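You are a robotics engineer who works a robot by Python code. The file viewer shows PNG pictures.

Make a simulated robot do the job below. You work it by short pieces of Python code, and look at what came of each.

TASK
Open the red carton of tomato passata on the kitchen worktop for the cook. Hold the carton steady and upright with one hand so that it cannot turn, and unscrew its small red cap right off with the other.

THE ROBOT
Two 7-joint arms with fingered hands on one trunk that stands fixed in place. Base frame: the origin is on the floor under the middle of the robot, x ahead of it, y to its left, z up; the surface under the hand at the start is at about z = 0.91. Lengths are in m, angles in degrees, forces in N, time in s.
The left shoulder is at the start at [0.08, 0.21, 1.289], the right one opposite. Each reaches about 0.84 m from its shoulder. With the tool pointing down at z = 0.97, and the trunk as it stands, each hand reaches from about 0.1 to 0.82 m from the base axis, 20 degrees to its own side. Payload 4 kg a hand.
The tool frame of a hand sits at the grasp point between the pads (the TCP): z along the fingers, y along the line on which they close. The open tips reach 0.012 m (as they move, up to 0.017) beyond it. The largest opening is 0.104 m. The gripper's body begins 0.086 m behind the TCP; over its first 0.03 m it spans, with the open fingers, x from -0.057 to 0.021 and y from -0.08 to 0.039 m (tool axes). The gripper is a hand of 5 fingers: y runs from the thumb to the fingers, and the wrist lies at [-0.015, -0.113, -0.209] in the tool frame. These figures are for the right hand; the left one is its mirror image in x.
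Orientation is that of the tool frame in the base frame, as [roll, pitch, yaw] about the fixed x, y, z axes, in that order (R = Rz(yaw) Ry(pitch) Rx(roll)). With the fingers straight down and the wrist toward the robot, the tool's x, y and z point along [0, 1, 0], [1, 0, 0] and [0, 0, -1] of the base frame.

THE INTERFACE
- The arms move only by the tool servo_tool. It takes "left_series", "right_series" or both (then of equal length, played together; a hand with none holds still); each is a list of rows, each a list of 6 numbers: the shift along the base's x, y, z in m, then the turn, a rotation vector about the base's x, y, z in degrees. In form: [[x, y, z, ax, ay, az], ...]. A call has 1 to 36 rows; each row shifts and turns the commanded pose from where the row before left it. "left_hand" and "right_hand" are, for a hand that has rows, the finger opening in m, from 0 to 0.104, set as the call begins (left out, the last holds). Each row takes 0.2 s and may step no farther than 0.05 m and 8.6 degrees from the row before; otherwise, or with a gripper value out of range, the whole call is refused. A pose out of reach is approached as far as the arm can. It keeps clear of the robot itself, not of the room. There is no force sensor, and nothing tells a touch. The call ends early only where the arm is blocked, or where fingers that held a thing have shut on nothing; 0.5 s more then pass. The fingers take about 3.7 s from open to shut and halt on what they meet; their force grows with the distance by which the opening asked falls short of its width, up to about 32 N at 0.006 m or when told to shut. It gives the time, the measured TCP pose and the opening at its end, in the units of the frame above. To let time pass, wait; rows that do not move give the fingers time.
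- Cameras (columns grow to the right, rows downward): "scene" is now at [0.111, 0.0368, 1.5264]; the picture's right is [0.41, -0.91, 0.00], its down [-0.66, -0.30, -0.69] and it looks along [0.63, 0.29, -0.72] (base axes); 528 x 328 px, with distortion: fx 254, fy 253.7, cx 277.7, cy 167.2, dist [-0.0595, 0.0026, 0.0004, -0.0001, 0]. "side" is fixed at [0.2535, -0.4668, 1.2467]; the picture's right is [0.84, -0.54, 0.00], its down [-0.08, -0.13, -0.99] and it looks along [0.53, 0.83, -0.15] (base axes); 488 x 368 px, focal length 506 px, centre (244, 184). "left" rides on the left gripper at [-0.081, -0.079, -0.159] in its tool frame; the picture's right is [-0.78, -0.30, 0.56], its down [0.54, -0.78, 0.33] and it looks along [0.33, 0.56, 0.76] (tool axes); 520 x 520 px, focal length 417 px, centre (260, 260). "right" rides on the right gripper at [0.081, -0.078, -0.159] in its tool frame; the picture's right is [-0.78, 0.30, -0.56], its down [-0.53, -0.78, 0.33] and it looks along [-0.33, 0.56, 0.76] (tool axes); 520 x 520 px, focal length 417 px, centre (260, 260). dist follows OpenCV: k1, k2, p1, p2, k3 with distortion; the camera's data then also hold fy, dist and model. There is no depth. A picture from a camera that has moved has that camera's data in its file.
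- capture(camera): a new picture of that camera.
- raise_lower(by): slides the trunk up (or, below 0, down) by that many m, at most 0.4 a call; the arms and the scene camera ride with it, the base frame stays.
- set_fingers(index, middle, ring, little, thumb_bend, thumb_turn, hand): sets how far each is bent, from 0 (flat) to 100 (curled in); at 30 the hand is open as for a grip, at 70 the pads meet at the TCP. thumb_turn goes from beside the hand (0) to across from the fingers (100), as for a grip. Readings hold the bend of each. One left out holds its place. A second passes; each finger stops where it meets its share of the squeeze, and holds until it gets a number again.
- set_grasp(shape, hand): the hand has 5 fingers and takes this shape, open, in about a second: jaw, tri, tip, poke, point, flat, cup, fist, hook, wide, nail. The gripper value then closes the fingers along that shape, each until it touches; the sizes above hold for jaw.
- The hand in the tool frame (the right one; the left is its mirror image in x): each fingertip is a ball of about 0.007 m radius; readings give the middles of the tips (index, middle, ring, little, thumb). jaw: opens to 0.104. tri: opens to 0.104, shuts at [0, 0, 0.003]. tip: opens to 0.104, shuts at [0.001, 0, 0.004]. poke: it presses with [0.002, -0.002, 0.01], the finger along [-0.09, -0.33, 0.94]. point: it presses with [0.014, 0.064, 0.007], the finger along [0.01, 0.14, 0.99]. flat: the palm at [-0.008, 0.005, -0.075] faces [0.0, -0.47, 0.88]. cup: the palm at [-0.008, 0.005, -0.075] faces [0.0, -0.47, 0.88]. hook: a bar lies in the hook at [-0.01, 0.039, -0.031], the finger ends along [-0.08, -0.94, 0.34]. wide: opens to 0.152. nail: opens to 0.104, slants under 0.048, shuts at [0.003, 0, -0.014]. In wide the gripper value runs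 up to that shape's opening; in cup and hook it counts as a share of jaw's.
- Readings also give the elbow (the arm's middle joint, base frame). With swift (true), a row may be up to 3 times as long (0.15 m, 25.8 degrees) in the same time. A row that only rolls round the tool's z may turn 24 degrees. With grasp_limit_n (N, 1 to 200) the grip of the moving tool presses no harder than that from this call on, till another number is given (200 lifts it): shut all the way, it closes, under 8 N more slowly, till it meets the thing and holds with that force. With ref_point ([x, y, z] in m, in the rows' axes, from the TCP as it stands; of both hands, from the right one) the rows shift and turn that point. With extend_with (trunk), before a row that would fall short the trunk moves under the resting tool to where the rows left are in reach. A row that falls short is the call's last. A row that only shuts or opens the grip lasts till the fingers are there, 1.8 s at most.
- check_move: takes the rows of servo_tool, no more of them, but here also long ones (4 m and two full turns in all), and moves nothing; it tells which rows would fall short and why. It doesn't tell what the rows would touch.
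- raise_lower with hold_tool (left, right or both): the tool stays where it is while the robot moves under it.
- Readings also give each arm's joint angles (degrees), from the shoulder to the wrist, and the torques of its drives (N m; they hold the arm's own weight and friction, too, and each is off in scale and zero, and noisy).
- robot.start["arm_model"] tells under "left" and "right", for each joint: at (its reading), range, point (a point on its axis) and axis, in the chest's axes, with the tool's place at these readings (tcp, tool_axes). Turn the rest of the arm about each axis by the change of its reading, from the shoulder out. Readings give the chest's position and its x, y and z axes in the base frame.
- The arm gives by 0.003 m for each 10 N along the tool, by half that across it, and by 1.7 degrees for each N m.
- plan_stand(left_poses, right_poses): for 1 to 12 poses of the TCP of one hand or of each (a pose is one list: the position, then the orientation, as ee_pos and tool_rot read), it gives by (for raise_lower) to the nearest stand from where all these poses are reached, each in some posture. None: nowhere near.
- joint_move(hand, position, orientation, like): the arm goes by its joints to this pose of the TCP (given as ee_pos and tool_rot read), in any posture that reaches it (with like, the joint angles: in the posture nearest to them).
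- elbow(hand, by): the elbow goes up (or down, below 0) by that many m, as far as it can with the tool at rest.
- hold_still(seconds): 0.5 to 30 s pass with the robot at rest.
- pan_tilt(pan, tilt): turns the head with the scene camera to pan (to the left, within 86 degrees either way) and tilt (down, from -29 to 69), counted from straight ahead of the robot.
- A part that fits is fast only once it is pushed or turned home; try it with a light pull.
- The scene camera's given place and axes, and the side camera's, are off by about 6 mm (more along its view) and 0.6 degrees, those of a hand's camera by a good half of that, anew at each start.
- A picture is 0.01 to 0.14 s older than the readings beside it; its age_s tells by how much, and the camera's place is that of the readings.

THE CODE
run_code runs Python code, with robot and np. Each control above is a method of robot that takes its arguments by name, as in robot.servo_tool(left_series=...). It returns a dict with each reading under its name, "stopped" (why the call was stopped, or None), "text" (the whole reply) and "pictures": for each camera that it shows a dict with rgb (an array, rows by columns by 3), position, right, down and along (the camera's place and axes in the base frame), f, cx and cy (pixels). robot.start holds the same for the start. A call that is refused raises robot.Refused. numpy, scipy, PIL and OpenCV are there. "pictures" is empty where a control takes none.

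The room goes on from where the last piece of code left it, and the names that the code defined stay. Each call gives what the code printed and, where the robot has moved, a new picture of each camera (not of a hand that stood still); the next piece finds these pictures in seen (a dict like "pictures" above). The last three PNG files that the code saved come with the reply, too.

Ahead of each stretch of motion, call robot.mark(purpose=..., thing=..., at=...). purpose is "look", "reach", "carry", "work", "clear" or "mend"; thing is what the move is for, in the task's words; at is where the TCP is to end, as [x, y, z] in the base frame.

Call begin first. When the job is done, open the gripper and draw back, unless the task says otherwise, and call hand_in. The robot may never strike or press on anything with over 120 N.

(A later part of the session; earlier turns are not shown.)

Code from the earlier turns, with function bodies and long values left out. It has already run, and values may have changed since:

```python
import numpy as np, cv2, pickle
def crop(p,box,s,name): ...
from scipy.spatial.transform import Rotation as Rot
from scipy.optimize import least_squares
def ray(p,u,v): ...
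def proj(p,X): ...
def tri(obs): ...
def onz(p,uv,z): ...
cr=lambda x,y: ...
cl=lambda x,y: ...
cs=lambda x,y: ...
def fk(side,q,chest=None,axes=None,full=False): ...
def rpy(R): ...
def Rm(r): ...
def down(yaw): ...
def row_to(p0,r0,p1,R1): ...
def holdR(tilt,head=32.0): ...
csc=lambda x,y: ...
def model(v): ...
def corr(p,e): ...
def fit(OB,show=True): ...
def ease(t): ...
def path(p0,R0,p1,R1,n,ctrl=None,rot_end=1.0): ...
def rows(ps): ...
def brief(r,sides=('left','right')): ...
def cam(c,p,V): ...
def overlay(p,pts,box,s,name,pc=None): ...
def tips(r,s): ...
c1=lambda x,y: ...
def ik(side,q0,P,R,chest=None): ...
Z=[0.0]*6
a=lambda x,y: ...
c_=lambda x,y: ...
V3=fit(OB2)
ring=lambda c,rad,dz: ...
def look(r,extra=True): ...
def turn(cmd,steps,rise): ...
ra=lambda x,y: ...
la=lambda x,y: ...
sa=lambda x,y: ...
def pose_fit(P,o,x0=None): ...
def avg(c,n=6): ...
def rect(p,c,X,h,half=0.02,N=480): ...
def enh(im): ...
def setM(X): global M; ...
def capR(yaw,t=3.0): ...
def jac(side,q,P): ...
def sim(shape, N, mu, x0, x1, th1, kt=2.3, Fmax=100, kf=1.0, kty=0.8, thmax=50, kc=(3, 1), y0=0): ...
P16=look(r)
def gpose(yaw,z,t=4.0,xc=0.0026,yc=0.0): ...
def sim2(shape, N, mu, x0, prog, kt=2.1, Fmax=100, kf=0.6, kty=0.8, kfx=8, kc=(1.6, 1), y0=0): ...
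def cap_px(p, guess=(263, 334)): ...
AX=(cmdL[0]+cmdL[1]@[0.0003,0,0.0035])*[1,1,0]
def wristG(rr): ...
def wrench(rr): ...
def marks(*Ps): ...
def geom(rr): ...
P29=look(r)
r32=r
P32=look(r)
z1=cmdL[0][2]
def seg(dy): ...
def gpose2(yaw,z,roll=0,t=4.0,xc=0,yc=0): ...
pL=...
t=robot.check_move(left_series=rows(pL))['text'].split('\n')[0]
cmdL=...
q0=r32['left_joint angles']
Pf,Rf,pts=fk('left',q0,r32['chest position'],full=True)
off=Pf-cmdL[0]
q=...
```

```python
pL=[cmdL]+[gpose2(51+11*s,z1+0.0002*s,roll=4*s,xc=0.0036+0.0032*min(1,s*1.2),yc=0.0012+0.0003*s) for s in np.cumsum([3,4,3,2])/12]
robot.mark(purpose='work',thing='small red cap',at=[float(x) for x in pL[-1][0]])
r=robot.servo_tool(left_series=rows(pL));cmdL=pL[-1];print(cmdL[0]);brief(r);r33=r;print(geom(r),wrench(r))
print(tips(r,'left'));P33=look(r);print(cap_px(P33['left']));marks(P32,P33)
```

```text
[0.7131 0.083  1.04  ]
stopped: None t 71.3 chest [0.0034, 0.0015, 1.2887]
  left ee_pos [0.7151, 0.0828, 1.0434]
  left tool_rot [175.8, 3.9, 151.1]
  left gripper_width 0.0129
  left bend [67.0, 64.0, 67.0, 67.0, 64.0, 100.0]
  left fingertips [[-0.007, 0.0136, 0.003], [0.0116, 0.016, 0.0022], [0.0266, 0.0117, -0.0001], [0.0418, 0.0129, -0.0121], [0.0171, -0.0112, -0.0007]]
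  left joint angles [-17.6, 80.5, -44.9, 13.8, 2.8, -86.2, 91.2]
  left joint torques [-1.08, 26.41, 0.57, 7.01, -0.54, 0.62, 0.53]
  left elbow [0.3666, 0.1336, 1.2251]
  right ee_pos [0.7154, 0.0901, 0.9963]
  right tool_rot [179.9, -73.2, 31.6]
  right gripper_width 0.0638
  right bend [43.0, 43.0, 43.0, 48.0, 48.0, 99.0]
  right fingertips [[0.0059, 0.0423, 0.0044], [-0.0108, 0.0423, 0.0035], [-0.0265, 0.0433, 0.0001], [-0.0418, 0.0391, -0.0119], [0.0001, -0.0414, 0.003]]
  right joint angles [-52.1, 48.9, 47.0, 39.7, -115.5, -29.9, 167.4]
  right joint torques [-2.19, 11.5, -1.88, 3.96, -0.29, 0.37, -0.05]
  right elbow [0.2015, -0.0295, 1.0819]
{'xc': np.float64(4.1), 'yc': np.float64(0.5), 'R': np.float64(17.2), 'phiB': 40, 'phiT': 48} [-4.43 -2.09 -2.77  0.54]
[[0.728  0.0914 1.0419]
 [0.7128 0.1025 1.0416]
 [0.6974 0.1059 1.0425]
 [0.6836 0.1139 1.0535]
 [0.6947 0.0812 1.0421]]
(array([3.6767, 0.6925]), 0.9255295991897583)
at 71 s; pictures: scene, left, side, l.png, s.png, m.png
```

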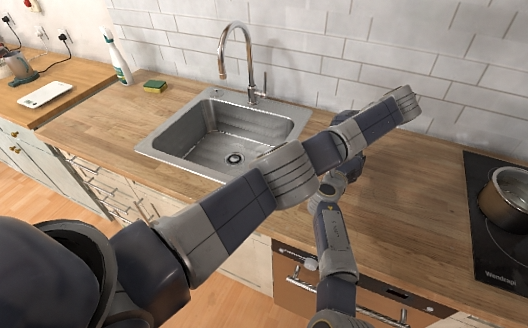

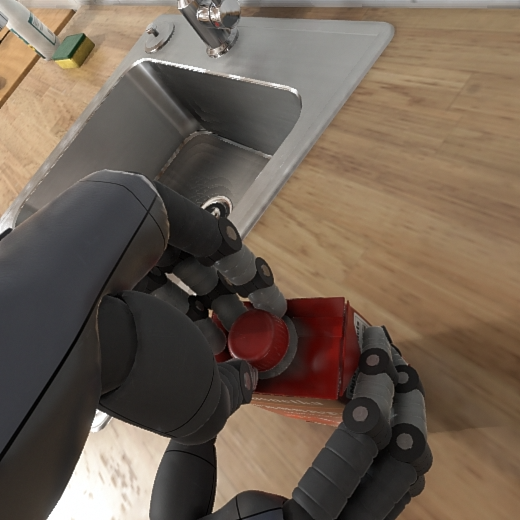

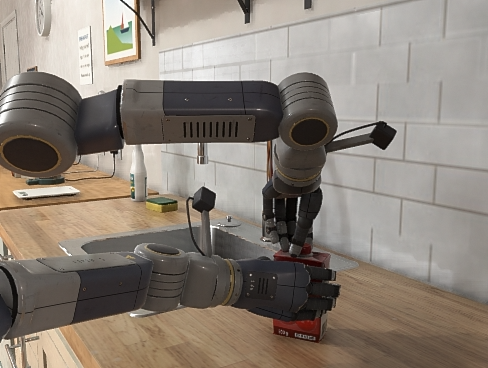

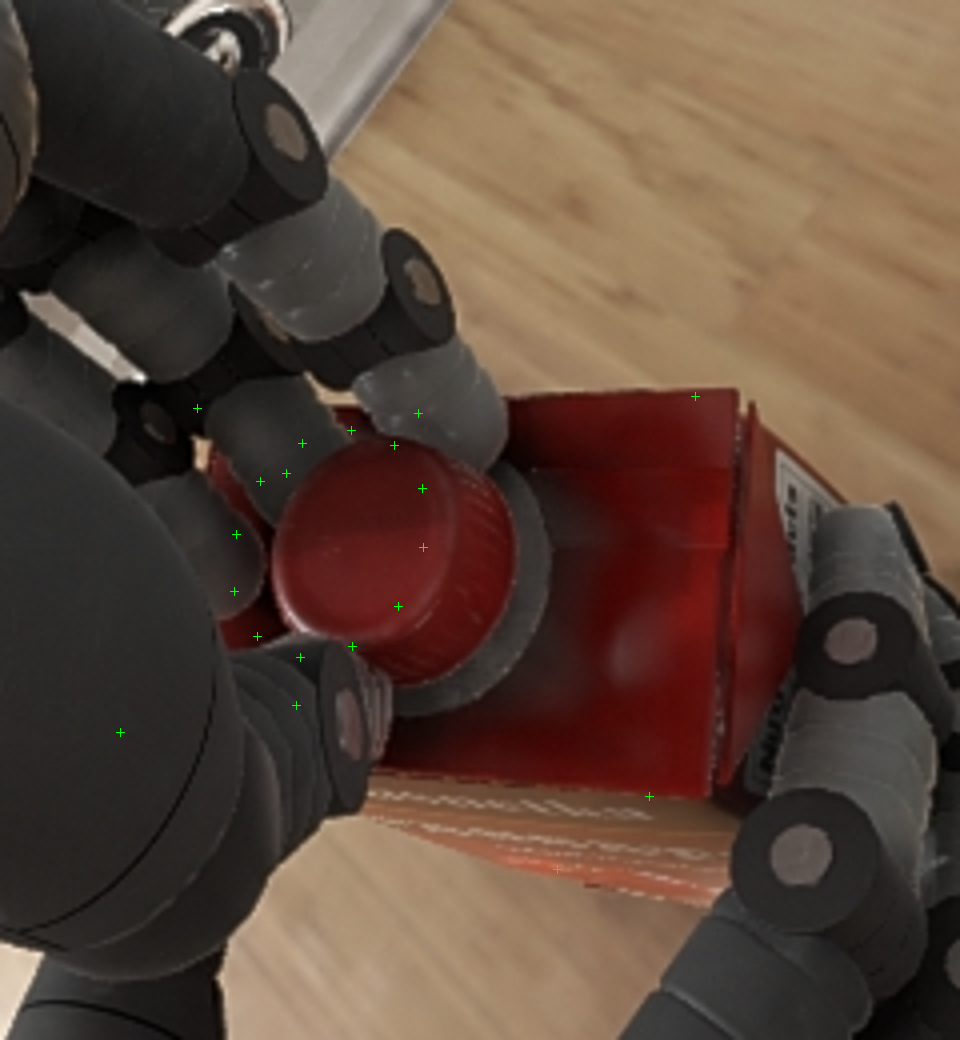

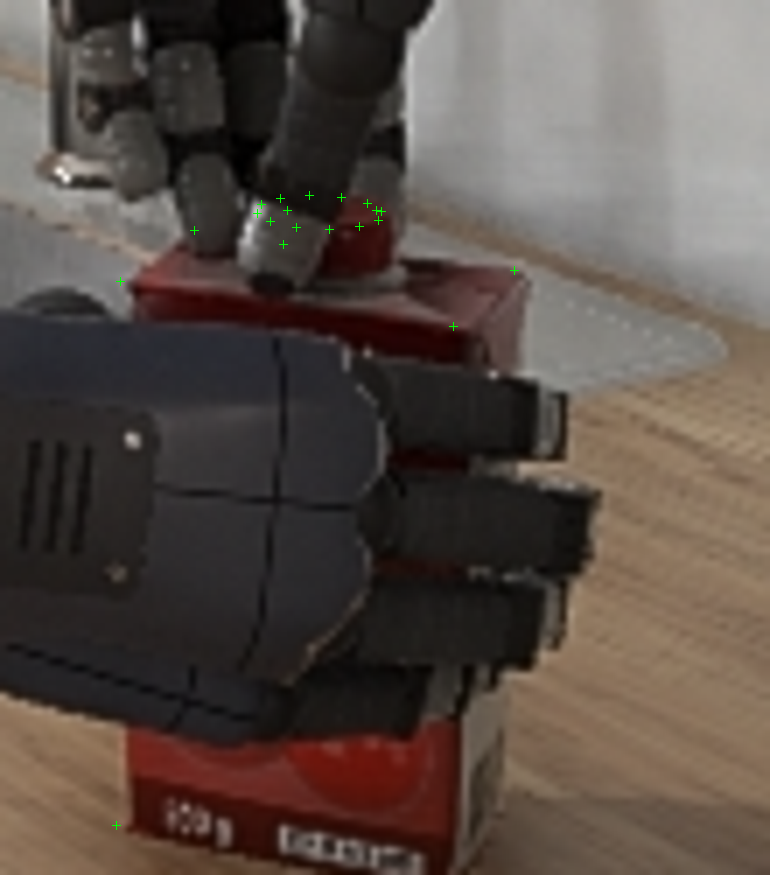

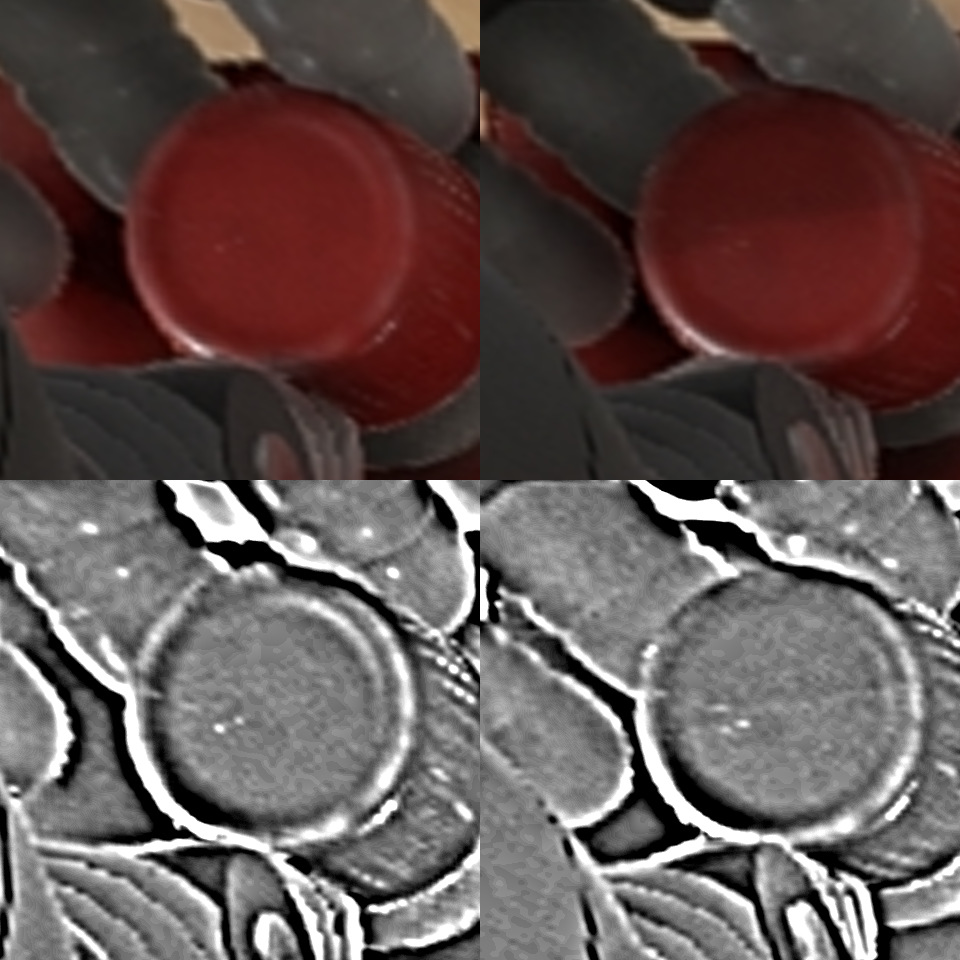

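```python
r=robot.set_fingers(thumb_turn=100,hand='left');brief(r);r34=r;print(geom(r),wrench(r))
print(tips(r,'left'));P34=look(r);print(cap_px(P34['left']));marks(P33,P34)
```

```text
stopped: None t 72.6 chest [0.0034, 0.0018, 1.2888]
  left ee_pos [0.7138, 0.0827, 1.0422]
  left tool_rot [175.7, 3.7, 151.6]
  left gripper_width 0.0191
  left bend [66.0, 65.0, 67.0, 67.0, 64.0, 100.0]
  left fingertips [[-0.013, 0.0115, 0.003], [0.0117, 0.0168, 0.0023], [0.0266, 0.0117, -0.0001], [0.0418, 0.0129, -0.0121], [0.0145, -0.0088, 0.0]]
  left joint angles [-17.8, 80.7, -44.9, 13.5, 2.8, -86.6, 91.5]
  left joint torques [-0.58, 26.66, 0.72, 6.77, -0.99, 1.35, 0.46]
  left elbow [0.3641, 0.1352, 1.2259]
  right ee_pos [0.7175, 0.0908, 0.997]
  right tool_rot [-179.6, -73.3, 30.7]
  right gripper_width 0.0638
  right bend [43.0, 43.0, 43.0, 47.0, 48.0, 99.0]
  right fingertips [[0.0059, 0.0423, 0.0044], [-0.0115, 0.0425, 0.0036], [-0.0265, 0.0433, 0.0001], [-0.0418, 0.0391, -0.0119], [0.0008, -0.0401, 0.003]]
  right joint angles [-51.8, 49.2, 46.9, 39.1, -115.6, -30.4, 167.7]
  right joint torques [-2.86, 11.25, -2.15, 3.72, -0.37, 0.38, -0.07]
  right elbow [0.2055, -0.0281, 1.0847]
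{'xc': np.float64(1.8), 'yc': np.float64(3.0), 'R': np.float64(17.0), 'phiB': 60, 'phiT': 47} [-6.94 -0.12 -2.62  0.29]
[[0.7309 0.0867 1.0409]
 [0.7116 0.1031 1.0404]
 [0.6959 0.1056 1.0415]
 [0.6821 0.1135 1.0525]
 [0.6969 0.0818 1.0406]]
(array([-0.1827,  1.7042]), 0.9271308183670044)
at 73 s; pictures: scene, left, side, l.png, s.png, m.png
```

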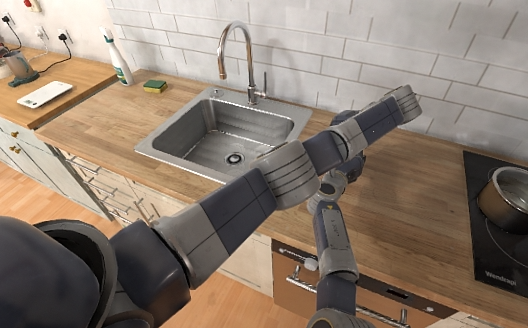

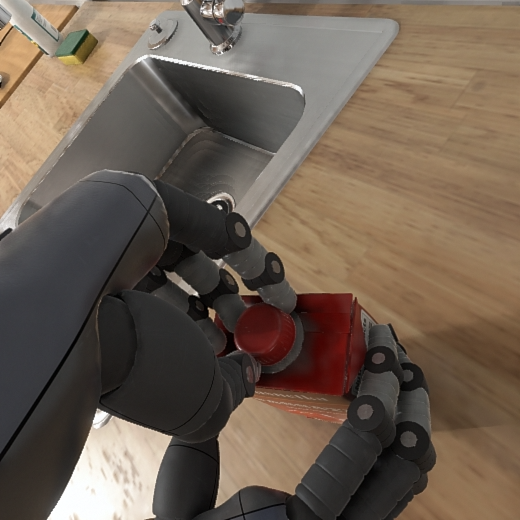

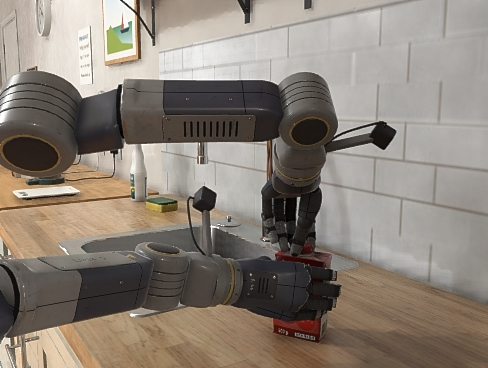

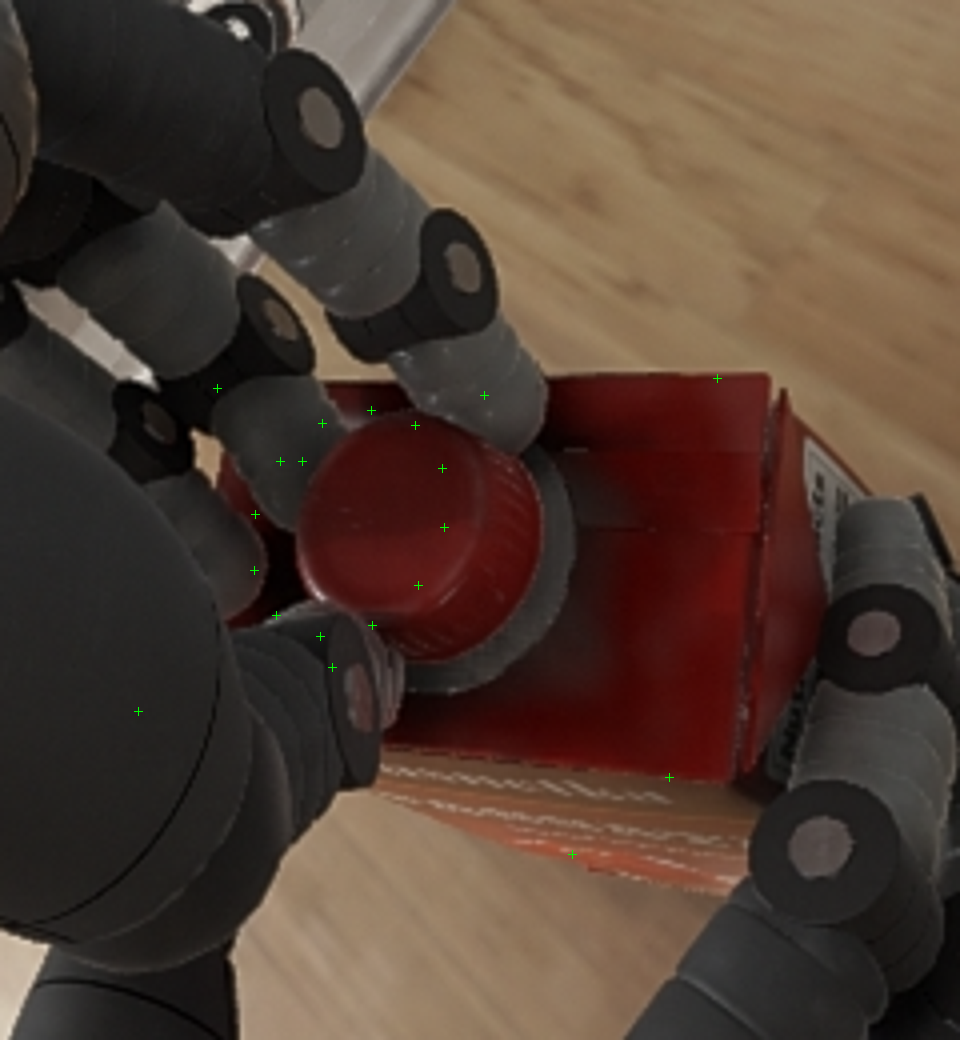

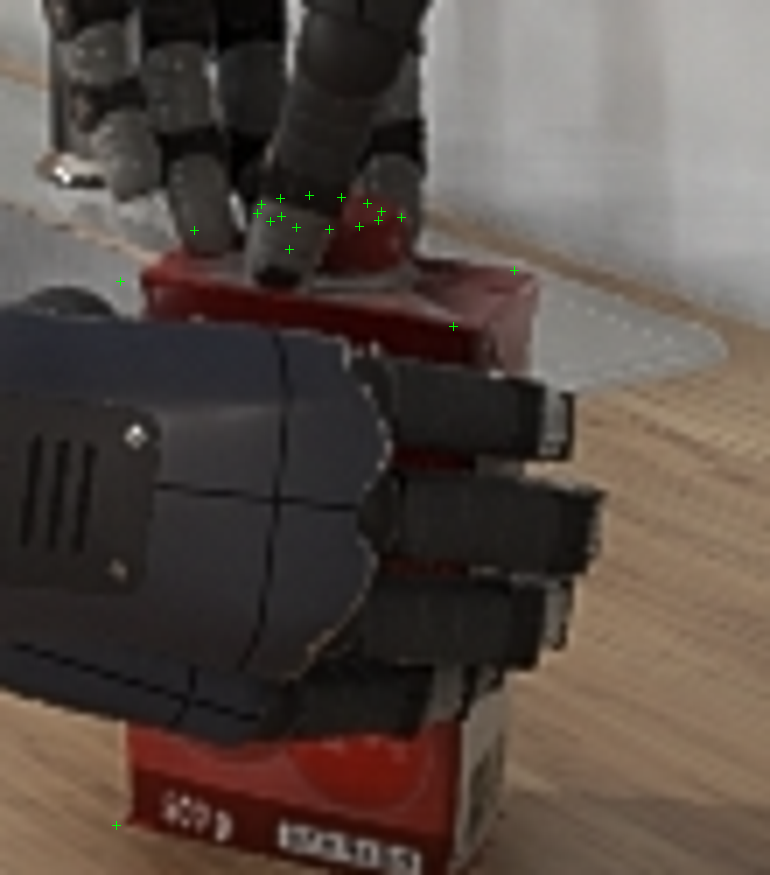

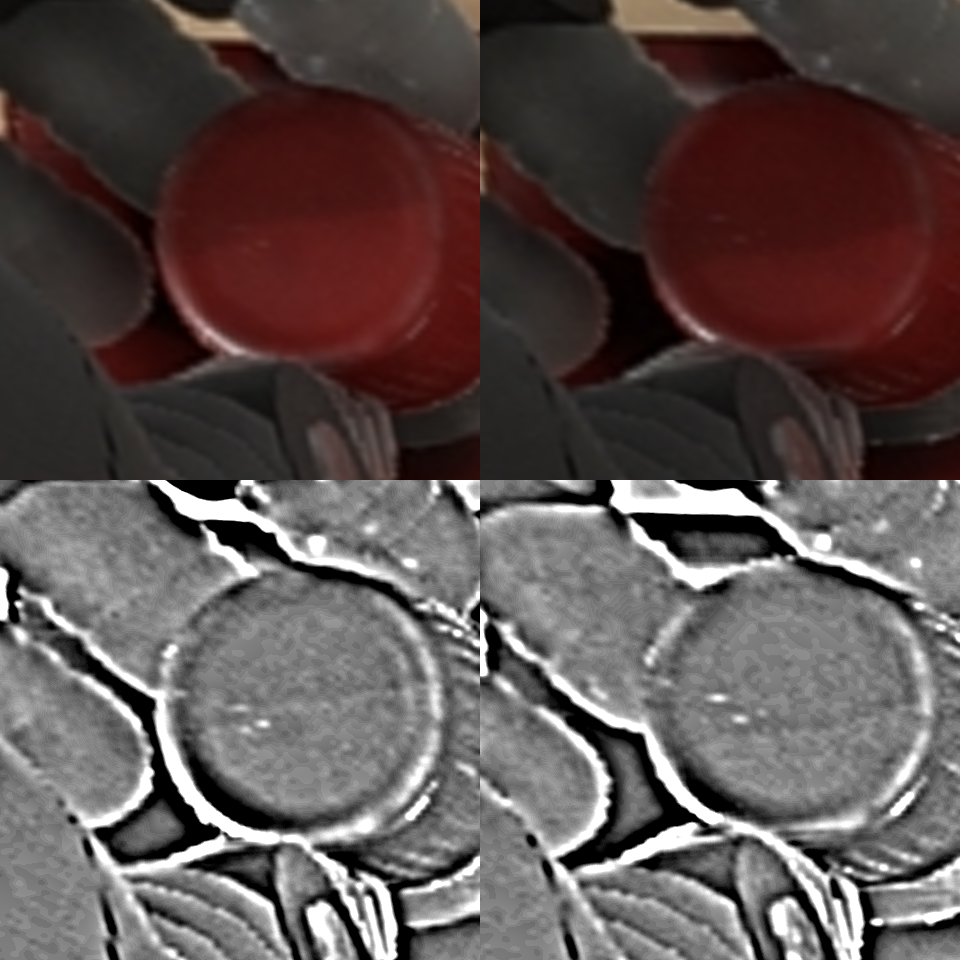

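```python
d=cmdL[1]@[0.006,-0.001,0]*[1,1,0]
r=robot.servo_tool(left_series=[list(d/2)+[0,0,0]]*2);cmdL=(cmdL[0]+d,cmdL[1]);print(r['left_fingertips'],geom(r),wrench(r))
if geom(r)['phiT']>38:
    r=robot.set_fingers(thumb_turn=95,hand='left')
brief(r);r35=r;print(geom(r),wrench(r))
print(tips(r,'left'));P35=look(r);print(cap_px(P35['left']));marks(P34,P35)
```

```text
[[-0.0139, 0.0154, 0.0037], [0.0116, 0.0143, 0.0015], [0.0266, 0.0117, -0.0001], [0.0418, 0.0129, -0.0121], [0.0117, -0.0069, -0.0013]] {'xc': np.float64(-1.6), 'yc': np.float64(3.9), 'R': np.float64(16.8), 'phiB': 47, 'phiT': 51} [-2.28 -0.01  0.31  0.2 ]
stopped: None t 74.4 chest [0.0044, 0.001, 1.2899]
  left ee_pos [0.7078, 0.085, 1.0414]
  left tool_rot [175.8, 4.1, 151.3]
  left gripper_width 0.0192
  left bend [62.0, 65.0, 67.0, 67.0, 65.0, 100.0]
  left fingertips [[-0.0139, 0.0154, 0.0037], [0.0116, 0.0143, 0.0015], [0.0266, 0.0117, -0.0001], [0.0418, 0.0129, -0.0121], [0.0111, -0.0067, -0.001]]
  left joint angles [-15.4, 78.1, -45.1, 20.4, 2.6, -89.6, 91.8]
  left joint torques [-0.18, 27.45, 0.49, 6.9, -1.64, 0.51, 0.35]
  left elbow [0.3631, 0.1458, 1.2139]
  right ee_pos [0.7157, 0.0909, 0.9982]
  right tool_rot [179.7, -73.1, 31.6]
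  right gripper_width 0.0653
  right bend [43.0, 43.0, 43.0, 47.0, 47.0, 99.0]
  right fingertips [[0.0073, 0.0419, 0.0041], [-0.0112, 0.0422, 0.0042], [-0.0265, 0.0433, 0.0001], [-0.042, 0.0391, -0.012], [0.0001, -0.0406, 0.003]]
  right joint angles [-52.1, 49.0, 47.0, 39.5, -115.6, -30.4, 167.5]
  right joint torques [-1.23, 11.62, -1.34, 4.09, -0.23, 0.25, -0.11]
  right elbow [0.2039, -0.0287, 1.083]
{'xc': np.float64(-1.6), 'yc': np.float64(4.3), 'R': np.float64(16.5), 'phiB': 48, 'phiT': 49} [-2.92 -0.08  1.84  0.27]
[[0.7276 0.092  1.0398]
 [0.7046 0.1031 1.0401]
 [0.6901 0.108  1.0405]
 [0.6762 0.116  1.0514]
 [0.6948 0.0844 1.0411]]
(array([-2.6808,  3.7183]), 0.933500349521637)
at 74 s; pictures: scene, left, side, l.png, s.png, m.png
```

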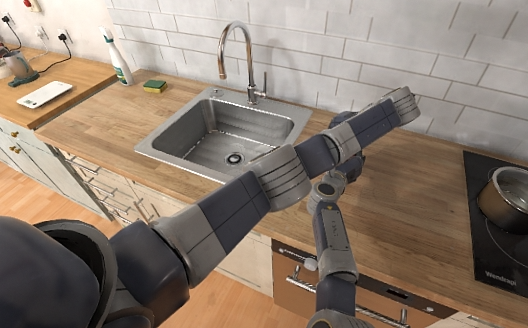

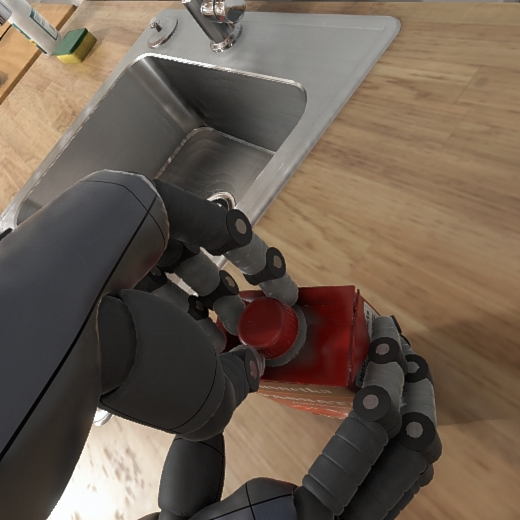

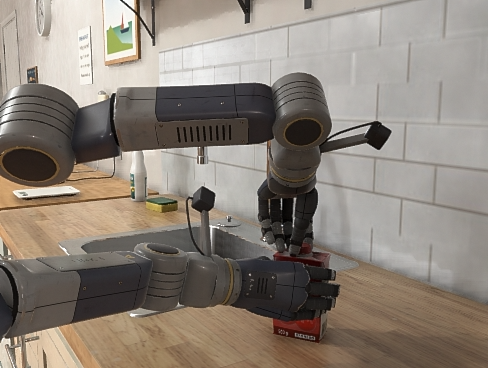

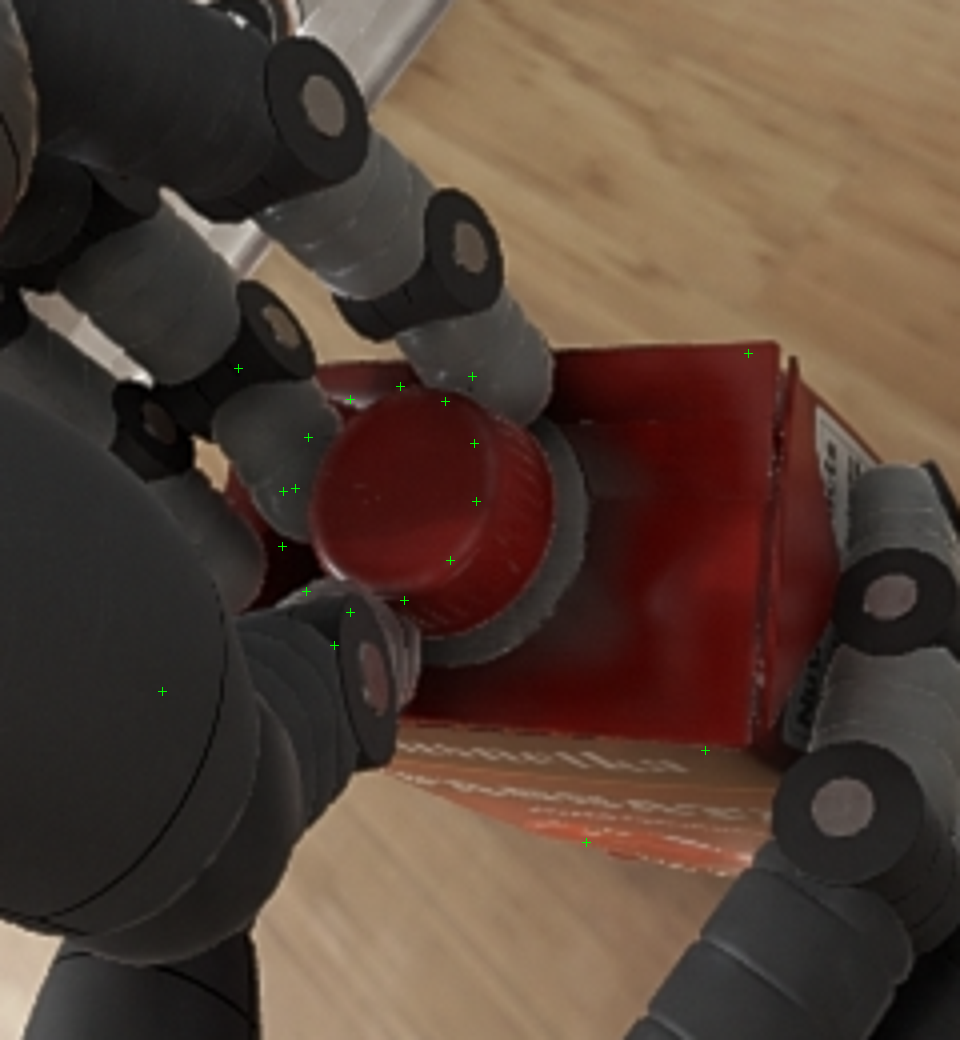

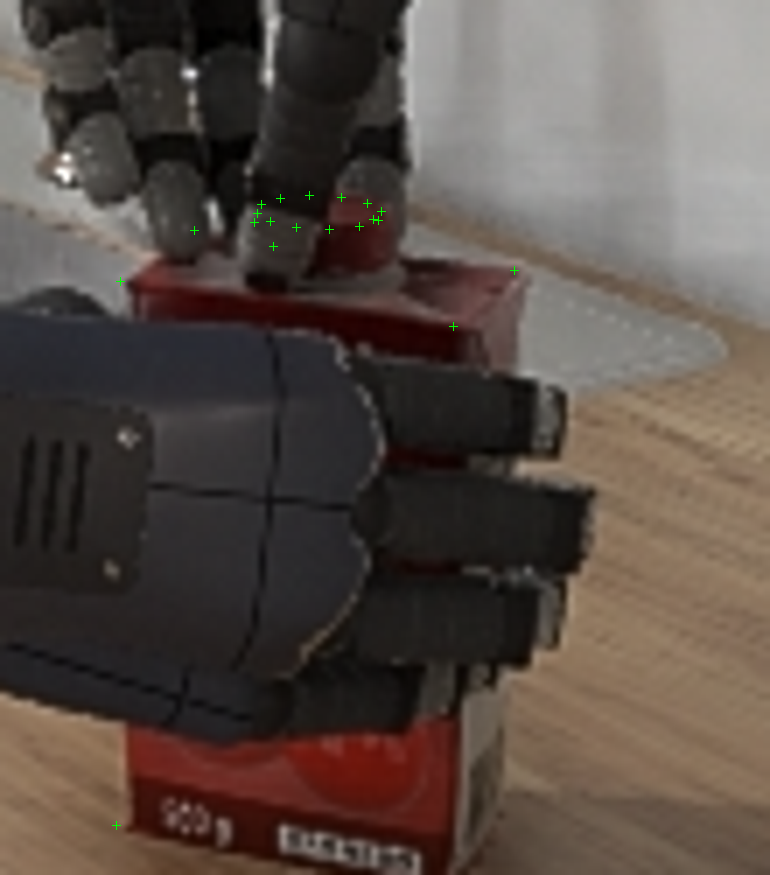

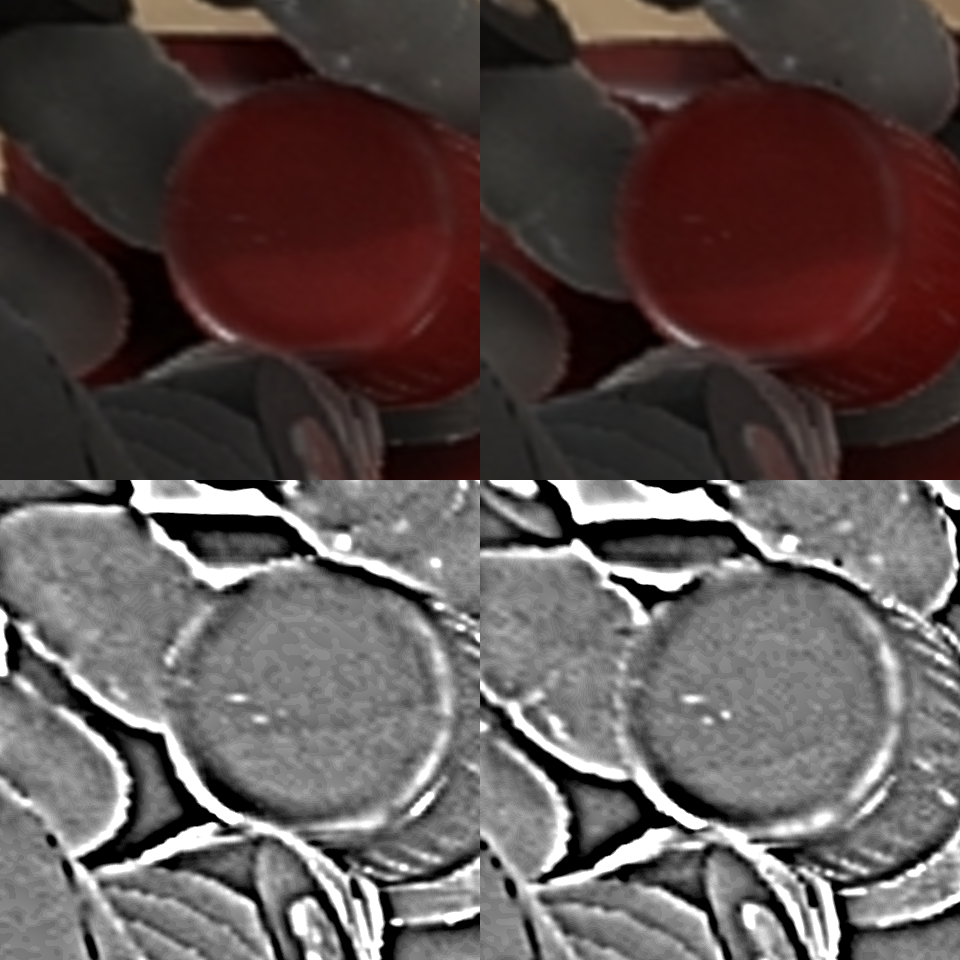

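```python
ref=P16['right'];pc=cam('right',ref,V3);Xr=np.r_[0.7098,0.0885,0.9107,0,0,31.3]
Rr=Rm(Xr[3:]);w_,d_,h_=V3[4:7]
def gray(p): 
    g=cv2.cvtColor(p['rgb'],cv2.COLOR_RGB2GRAY).astype(np.float32);m=cv2.GaussianBlur(g,(0,0),6);s=np.sqrt(cv2.GaussianBlur((g-m)**2,(0,0),6))+4
    return np.clip(128+45*(g-m)/s,0,255).astype(np.uint8)
g0=gray(ref)
pts=cv2.goodFeaturesToTrack(cv2.cvtColor(ref['rgb'],cv2.COLOR_RGB2GRAY),600,0.01,4)[:,0]
P3d=[];U0=[]
for u in pts:
    o,dv=ray(pc,u[0]+.5,u[1]+.5);o=(o-Xr[:3])@Rr;dv=dv@Rr
    lo=np.array([-d_/2,-w_/2,0])-0.001;hi=np.array([d_/2,w_/2,h_])+0.001
    t1=(lo-o)/dv;t2=(hi-o)/dv;tn=np.minimum(t1,t2).max();tf=np.maximum(t1,t2).min()
    c=ref['rgb'][int(u[1])-4:int(u[1])+5,int(u[0])-4:int(u[0])+5].reshape(-1,3).astype(int)
    if tn<tf and len(c) and ((c.max(1)<100)&(c[:,0]-c[:,1]<15)).mean()<0.03: P3d.append(o+tn*dv);U0.append(u)
P3d=np.array(P3d);U0=np.float32(U0);print(len(U0))
piv=np.array([0.007,0,0.085])
def rel(p):
    U1,st,err=cv2.calcOpticalFlowPyrLK(g0,gray(p),U0[:,None],None,winSize=(13,13),maxLevel=2);U1=U1[:,0];ok=(st[:,0]>0)&(err[:,0]<14)
    f=lambda v:np.array([proj(pc,Xr[:3]+Rr@(piv+Rot.from_rotvec(v[3:],degrees=True).apply(X-piv)+v[:3]/1000)) for X in P3d[ok]])
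    b=f(np.zeros(6));s=least_squares(lambda v:(f(v)-b-(U1-U0)[ok]).ravel(),np.zeros(6),loss='soft_l1',f_scale=0.2)
    return s.x.round(2),ok.sum()
for n in(13,17,18,19,22,23,24,25,26,27,29,30,31,32,33,34,35):
    rr=globals()['r%d'%(28 if n==29 else n)];print(n,*rel(globals()['P%d'%n]['right']),wrench(rr))
```

```text
175
13 [ 0.06 -0.07  0.06 -0.11  0.18  0.24] 121 [0.06 0.42 1.3  0.17]
17 [-0.06  0.08  0.17 -0.07 -0.02  0.01] 125 [ 0.25 -0.12 -0.26 -0.02]
18 [ 0.12  0.01  0.08 -0.09  0.44  0.01] 124 [ 3.13  1.02  2.3  -0.05]
19 [ 0.27  0.61 -0.14 -1.22  0.48  0.88] 123 [4.97 1.44 4.9  0.22]
22 [ 0.27 -0.34 -0.18  0.14 -0.18  0.03] 126 [ 0.24  0.34 -0.47  0.02]
23 [ 0.38 -0.22 -0.3   0.04  0.21  0.11] 123 [ 3.39  2.8  -2.14 -0.02]
24 [ 0.15  0.02 -0.27 -0.7   0.19  0.17] 124 [ 5.34  0.66 -0.22 -0.02]
25 [ 0.16 -0.21 -0.41  0.1  -0.07 -0.09] 129 [ 0.21 -0.49  0.01  0.02]
26 [ 0.35 -0.29 -0.25  0.25  0.01 -0.03] 131 [-0.43  2.11 -0.01  0.08]
27 [ 0.35 -0.76 -0.18  0.54 -0.04  0.45] 113 [-6.75  2.04 -5.3   0.24]
29 [ 0.21 -0.37 -0.13 -0.12 -0.05  0.01] 125 [-0.19 -0.37  0.07 -0.03]
30 [ 0.4  -0.9  -0.11  0.55  0.19  0.05] 110 [-1.85  1.79 -0.53  0.16]
31 [ 0.06 -1.08 -0.38  0.13  0.06  0.83] 104 [-5.1   0.28 -5.09  0.35]
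32 [ 0.14 -1.14 -0.46  0.21  0.31  1.08] 105 [-5.09 -0.91 -2.98  0.48]
33 [ 0.18 -1.44 -0.15  0.54  0.29  1.06] 103 [-4.43 -2.09 -2.77  0.54]
34 [ 0.58 -2.01  0.27  1.31  0.87  0.47] 100 [-6.94 -0.12 -2.62  0.29]
35 [ 0.32 -1.51 -0.13  0.18  0.48  0.83] 106 [-2.92 -0.08  1.84  0.27]
at 74 s; pictures: none, as the robot has not moved
```

```python
g=gpose2(20,1.0412,roll=0,xc=-0.0008,yc=0.0010)
pL=[cmdL,cmdL]+path(cmdL[0],cmdL[1],*g,8)
robot.mark(purpose='mend',thing='small red cap',at=[float(x) for x in g[0]])
r=robot.servo_tool(left_series=rows(pL),left_hand=0.032);cmdL=pL[-1];print(cmdL[0]);brief(r);r36=r
P36=look(r);print(cap_px(P36['left']),tips(r,'left'));marks(P29,P36)
```

```text
[0.7067 0.088  1.0412]
stopped: None t 77.6 chest [0.002, 0.0013, 1.289]
  left ee_pos [0.7082, 0.0892, 1.0443]
  left tool_rot [175.9, 0.0, 109.9]
  left gripper_width 0.0329
  left bend [57.0, 58.0, 58.0, 58.0, 57.0, 100.0]
  left fingertips [[-0.007, 0.023, 0.0045], [0.0114, 0.0231, 0.0036], [0.0279, 0.0243, -0.0005], [0.042, 0.0265, -0.0121], [0.0009, -0.0232, 0.003]]
  left joint angles [2.2, 67.2, -48.7, 51.8, 12.0, -79.2, 54.2]
  left joint torques [0.21, 22.06, 3.31, 5.86, -0.94, 0.57, -0.03]
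  left elbow [0.3484, 0.2349, 1.1631]
  right ee_pos [0.7148, 0.0909, 0.9966]
  right tool_rot [179.1, -73.2, 31.7]
  right gripper_width 0.0652
  right bend [44.0, 43.0, 43.0, 47.0, 47.0, 99.0]
  right fingertips [[0.0068, 0.0404, 0.0035], [-0.0112, 0.0422, 0.0042], [-0.0283, 0.0429, -0.0002], [-0.042, 0.0391, -0.012], [0.0001, -0.0406, 0.003]]
  right joint angles [-52.2, 49.1, 46.8, 39.2, -115.8, -31.2, 167.9]
  right joint torques [-0.39, 11.89, -1.58, 4.53, -0.32, 0.3, -0.02]
  right elbow [0.2039, -0.0287, 1.083]
(array([-3.3912,  0.6035]), 0.9692918658256531) [[0.7325 0.0905 1.0415]
 [0.7262 0.1078 1.0424]
 [0.7215 0.1237 1.0465]
 [0.7179 0.1374 1.0583]
 [0.6863 0.0822 1.0396]]
at 78 s; pictures: scene, left, side, l.png, s.png, m.png
```

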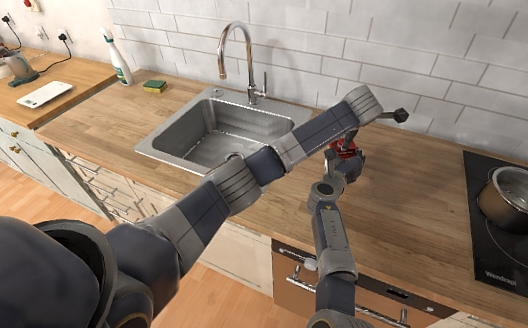

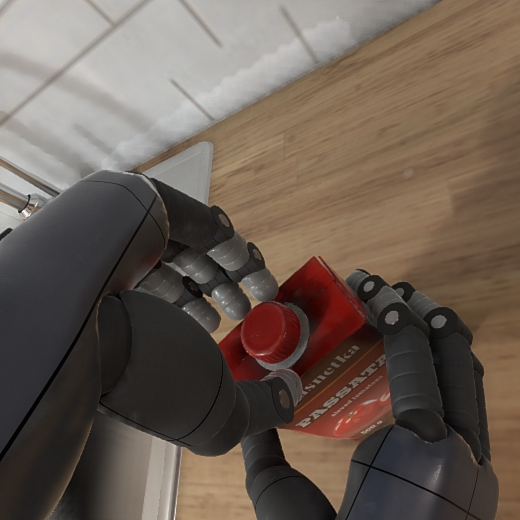

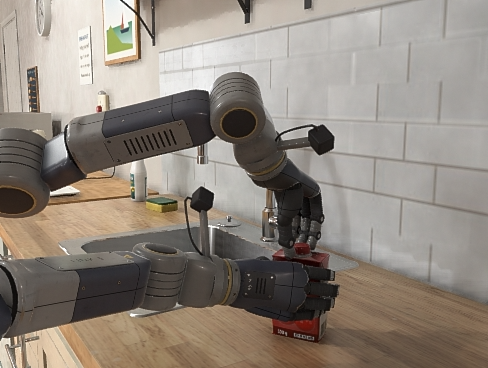

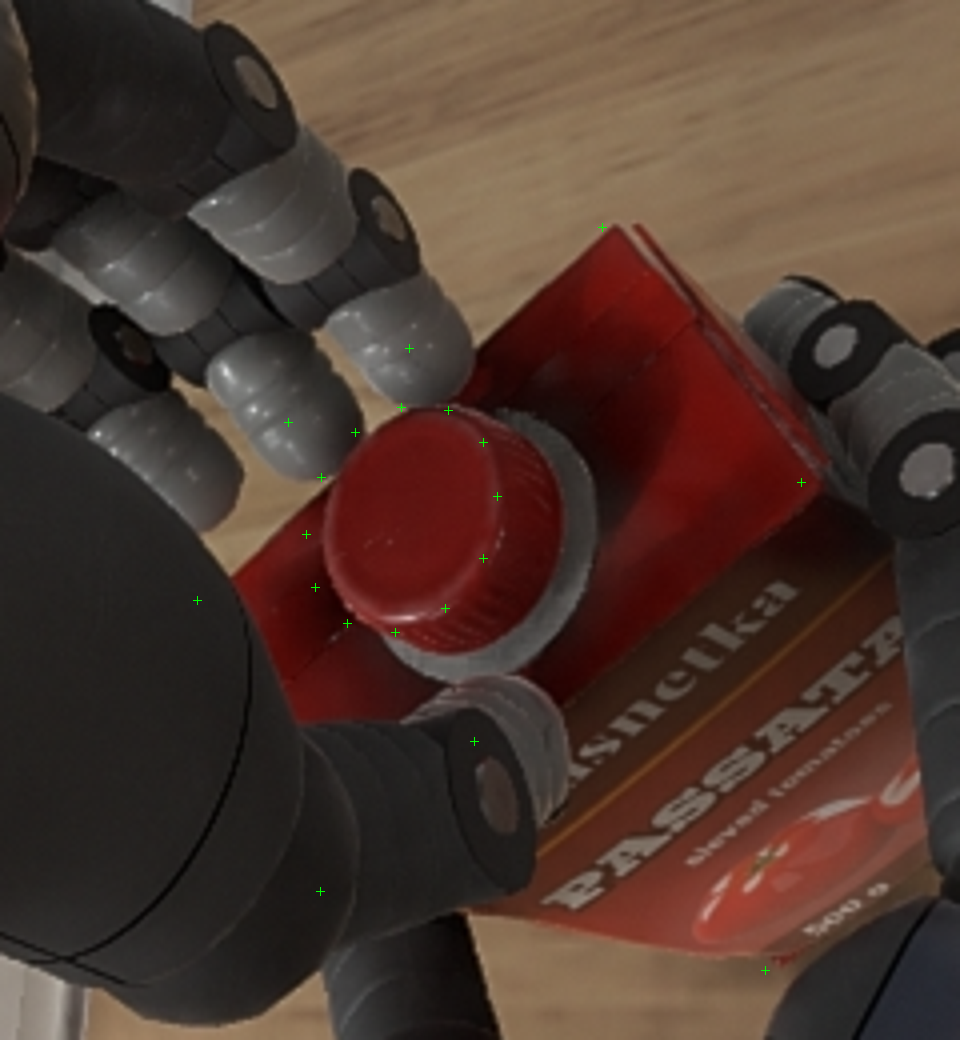

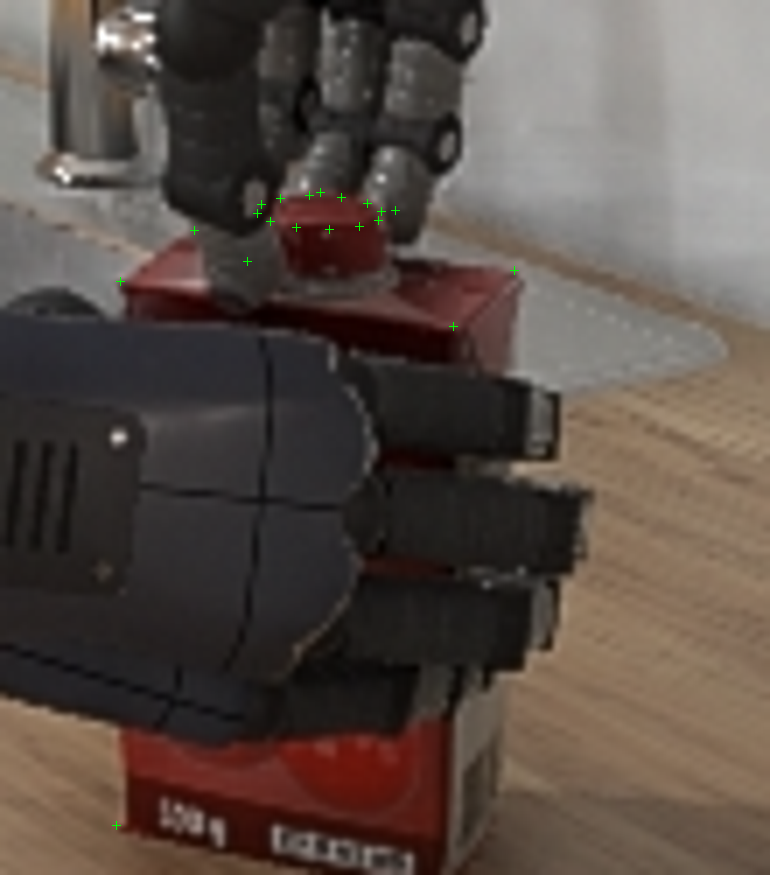

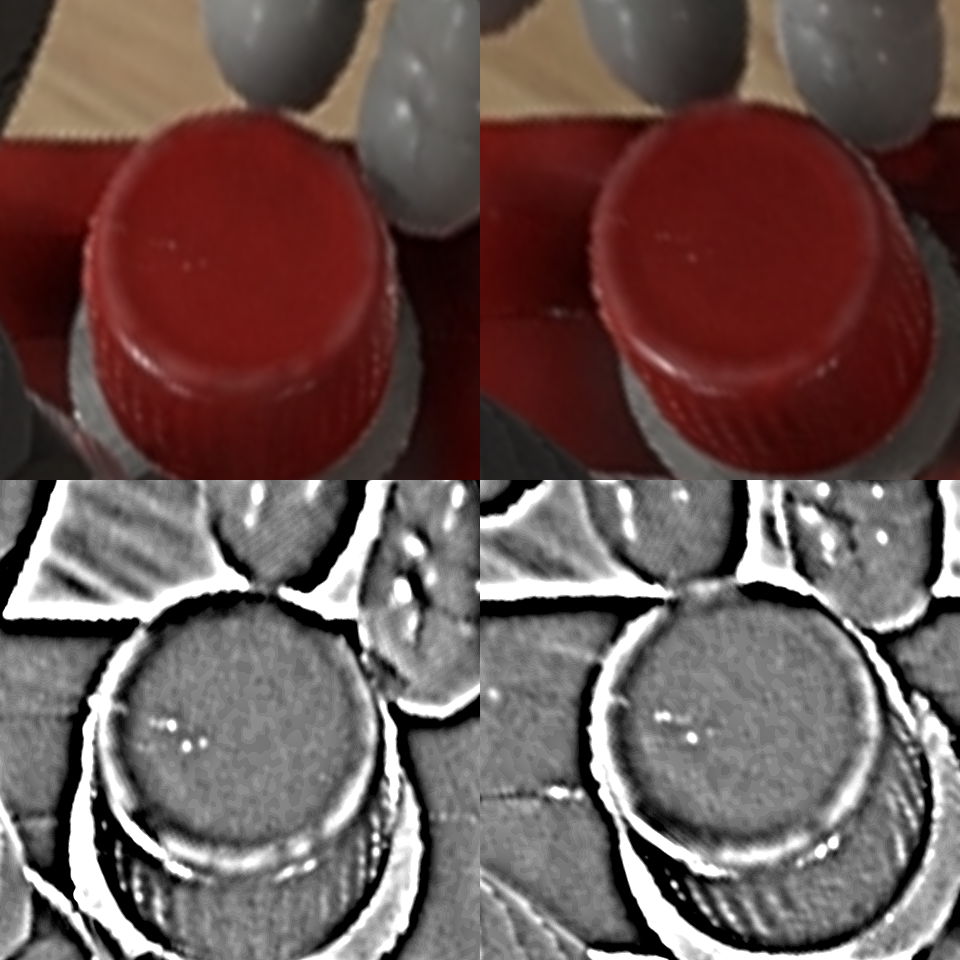

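```python
d=cmdL[1]@[-0.0011,0,0]*[1,1,0]+[0,0,-0.0006]
robot.mark(purpose='work',thing='small red cap',at=[0.708,0.0875,1.0435])
r=robot.servo_tool(left_series=[list(d/3)+[0,0,0]]*3);cmdL=(cmdL[0]+d,cmdL[1]);print(cmdL[0],r['left_ee_pos'])
xy,v=cap_px(robot.capture(camera='left')['pictures']['left']);print(xy,v)
if -2.8<xy[0]<-0.5:
    r=robot.servo_tool(left_series=[Z]*4,left_hand=0.0,grasp_limit_n=200);brief(r,['left']);r37=r;print(geom(r),wrench(r))
print(tips(r,'left'));P37=look(r);print(cap_px(P37['left']),rel(P36['right']),rel(P37['right']))
```

```text
[0.707  0.0869 1.0406] [0.7068, 0.0867, 1.0425]
[-1.6691  1.8026] 0.9679296612739563
stopped: None t 80.4 chest [0.002, 0.0015, 1.289]
  left ee_pos [0.7065, 0.087, 1.0426]
  left tool_rot [175.8, 0.1, 109.9]
  left gripper_width 0.0179
  left bend [60.0, 63.0, 66.0, 67.0, 63.0, 100.0]
  left fingertips [[-0.0064, 0.0201, 0.0043], [0.0119, 0.0154, 0.0044], [0.0279, 0.0117, 0.0004], [0.0431, 0.0139, -0.0128], [0.0006, -0.0145, 0.0028]]
  left joint angles [2.1, 67.1, -48.7, 51.7, 11.9, -79.0, 54.4]
  left joint torques [0.23, 23.09, 3.14, 6.18, -1.24, 0.78, 0.12]
  left elbow [0.35, 0.2351, 1.1569]
{'xc': np.float64(-0.9), 'yc': np.float64(3.3), 'R': np.float64(17.6), 'phiB': 18, 'phiT': 5} [-0.57  0.92  0.86  0.08]
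[[0.7278 0.0879 1.0398]
 [0.7172 0.1035 1.0393]
 [0.708  0.1172 1.043 ]
 [0.704  0.1319 1.0563]
 [0.6929 0.0827 1.0387]]
(array([-1.6706,  2.1913]), 0.9490410089492798) (array([ 0.27, -1.21, -0.03,  0.09, -0.11,  0.04]), np.int64(122)) (array([ 0.32, -1.24, -0.06,  0.1 , -0.06,  0.05]), np.int64(115))
at 80 s; pictures: scene, left, side, r.png, l.png, s.png
```

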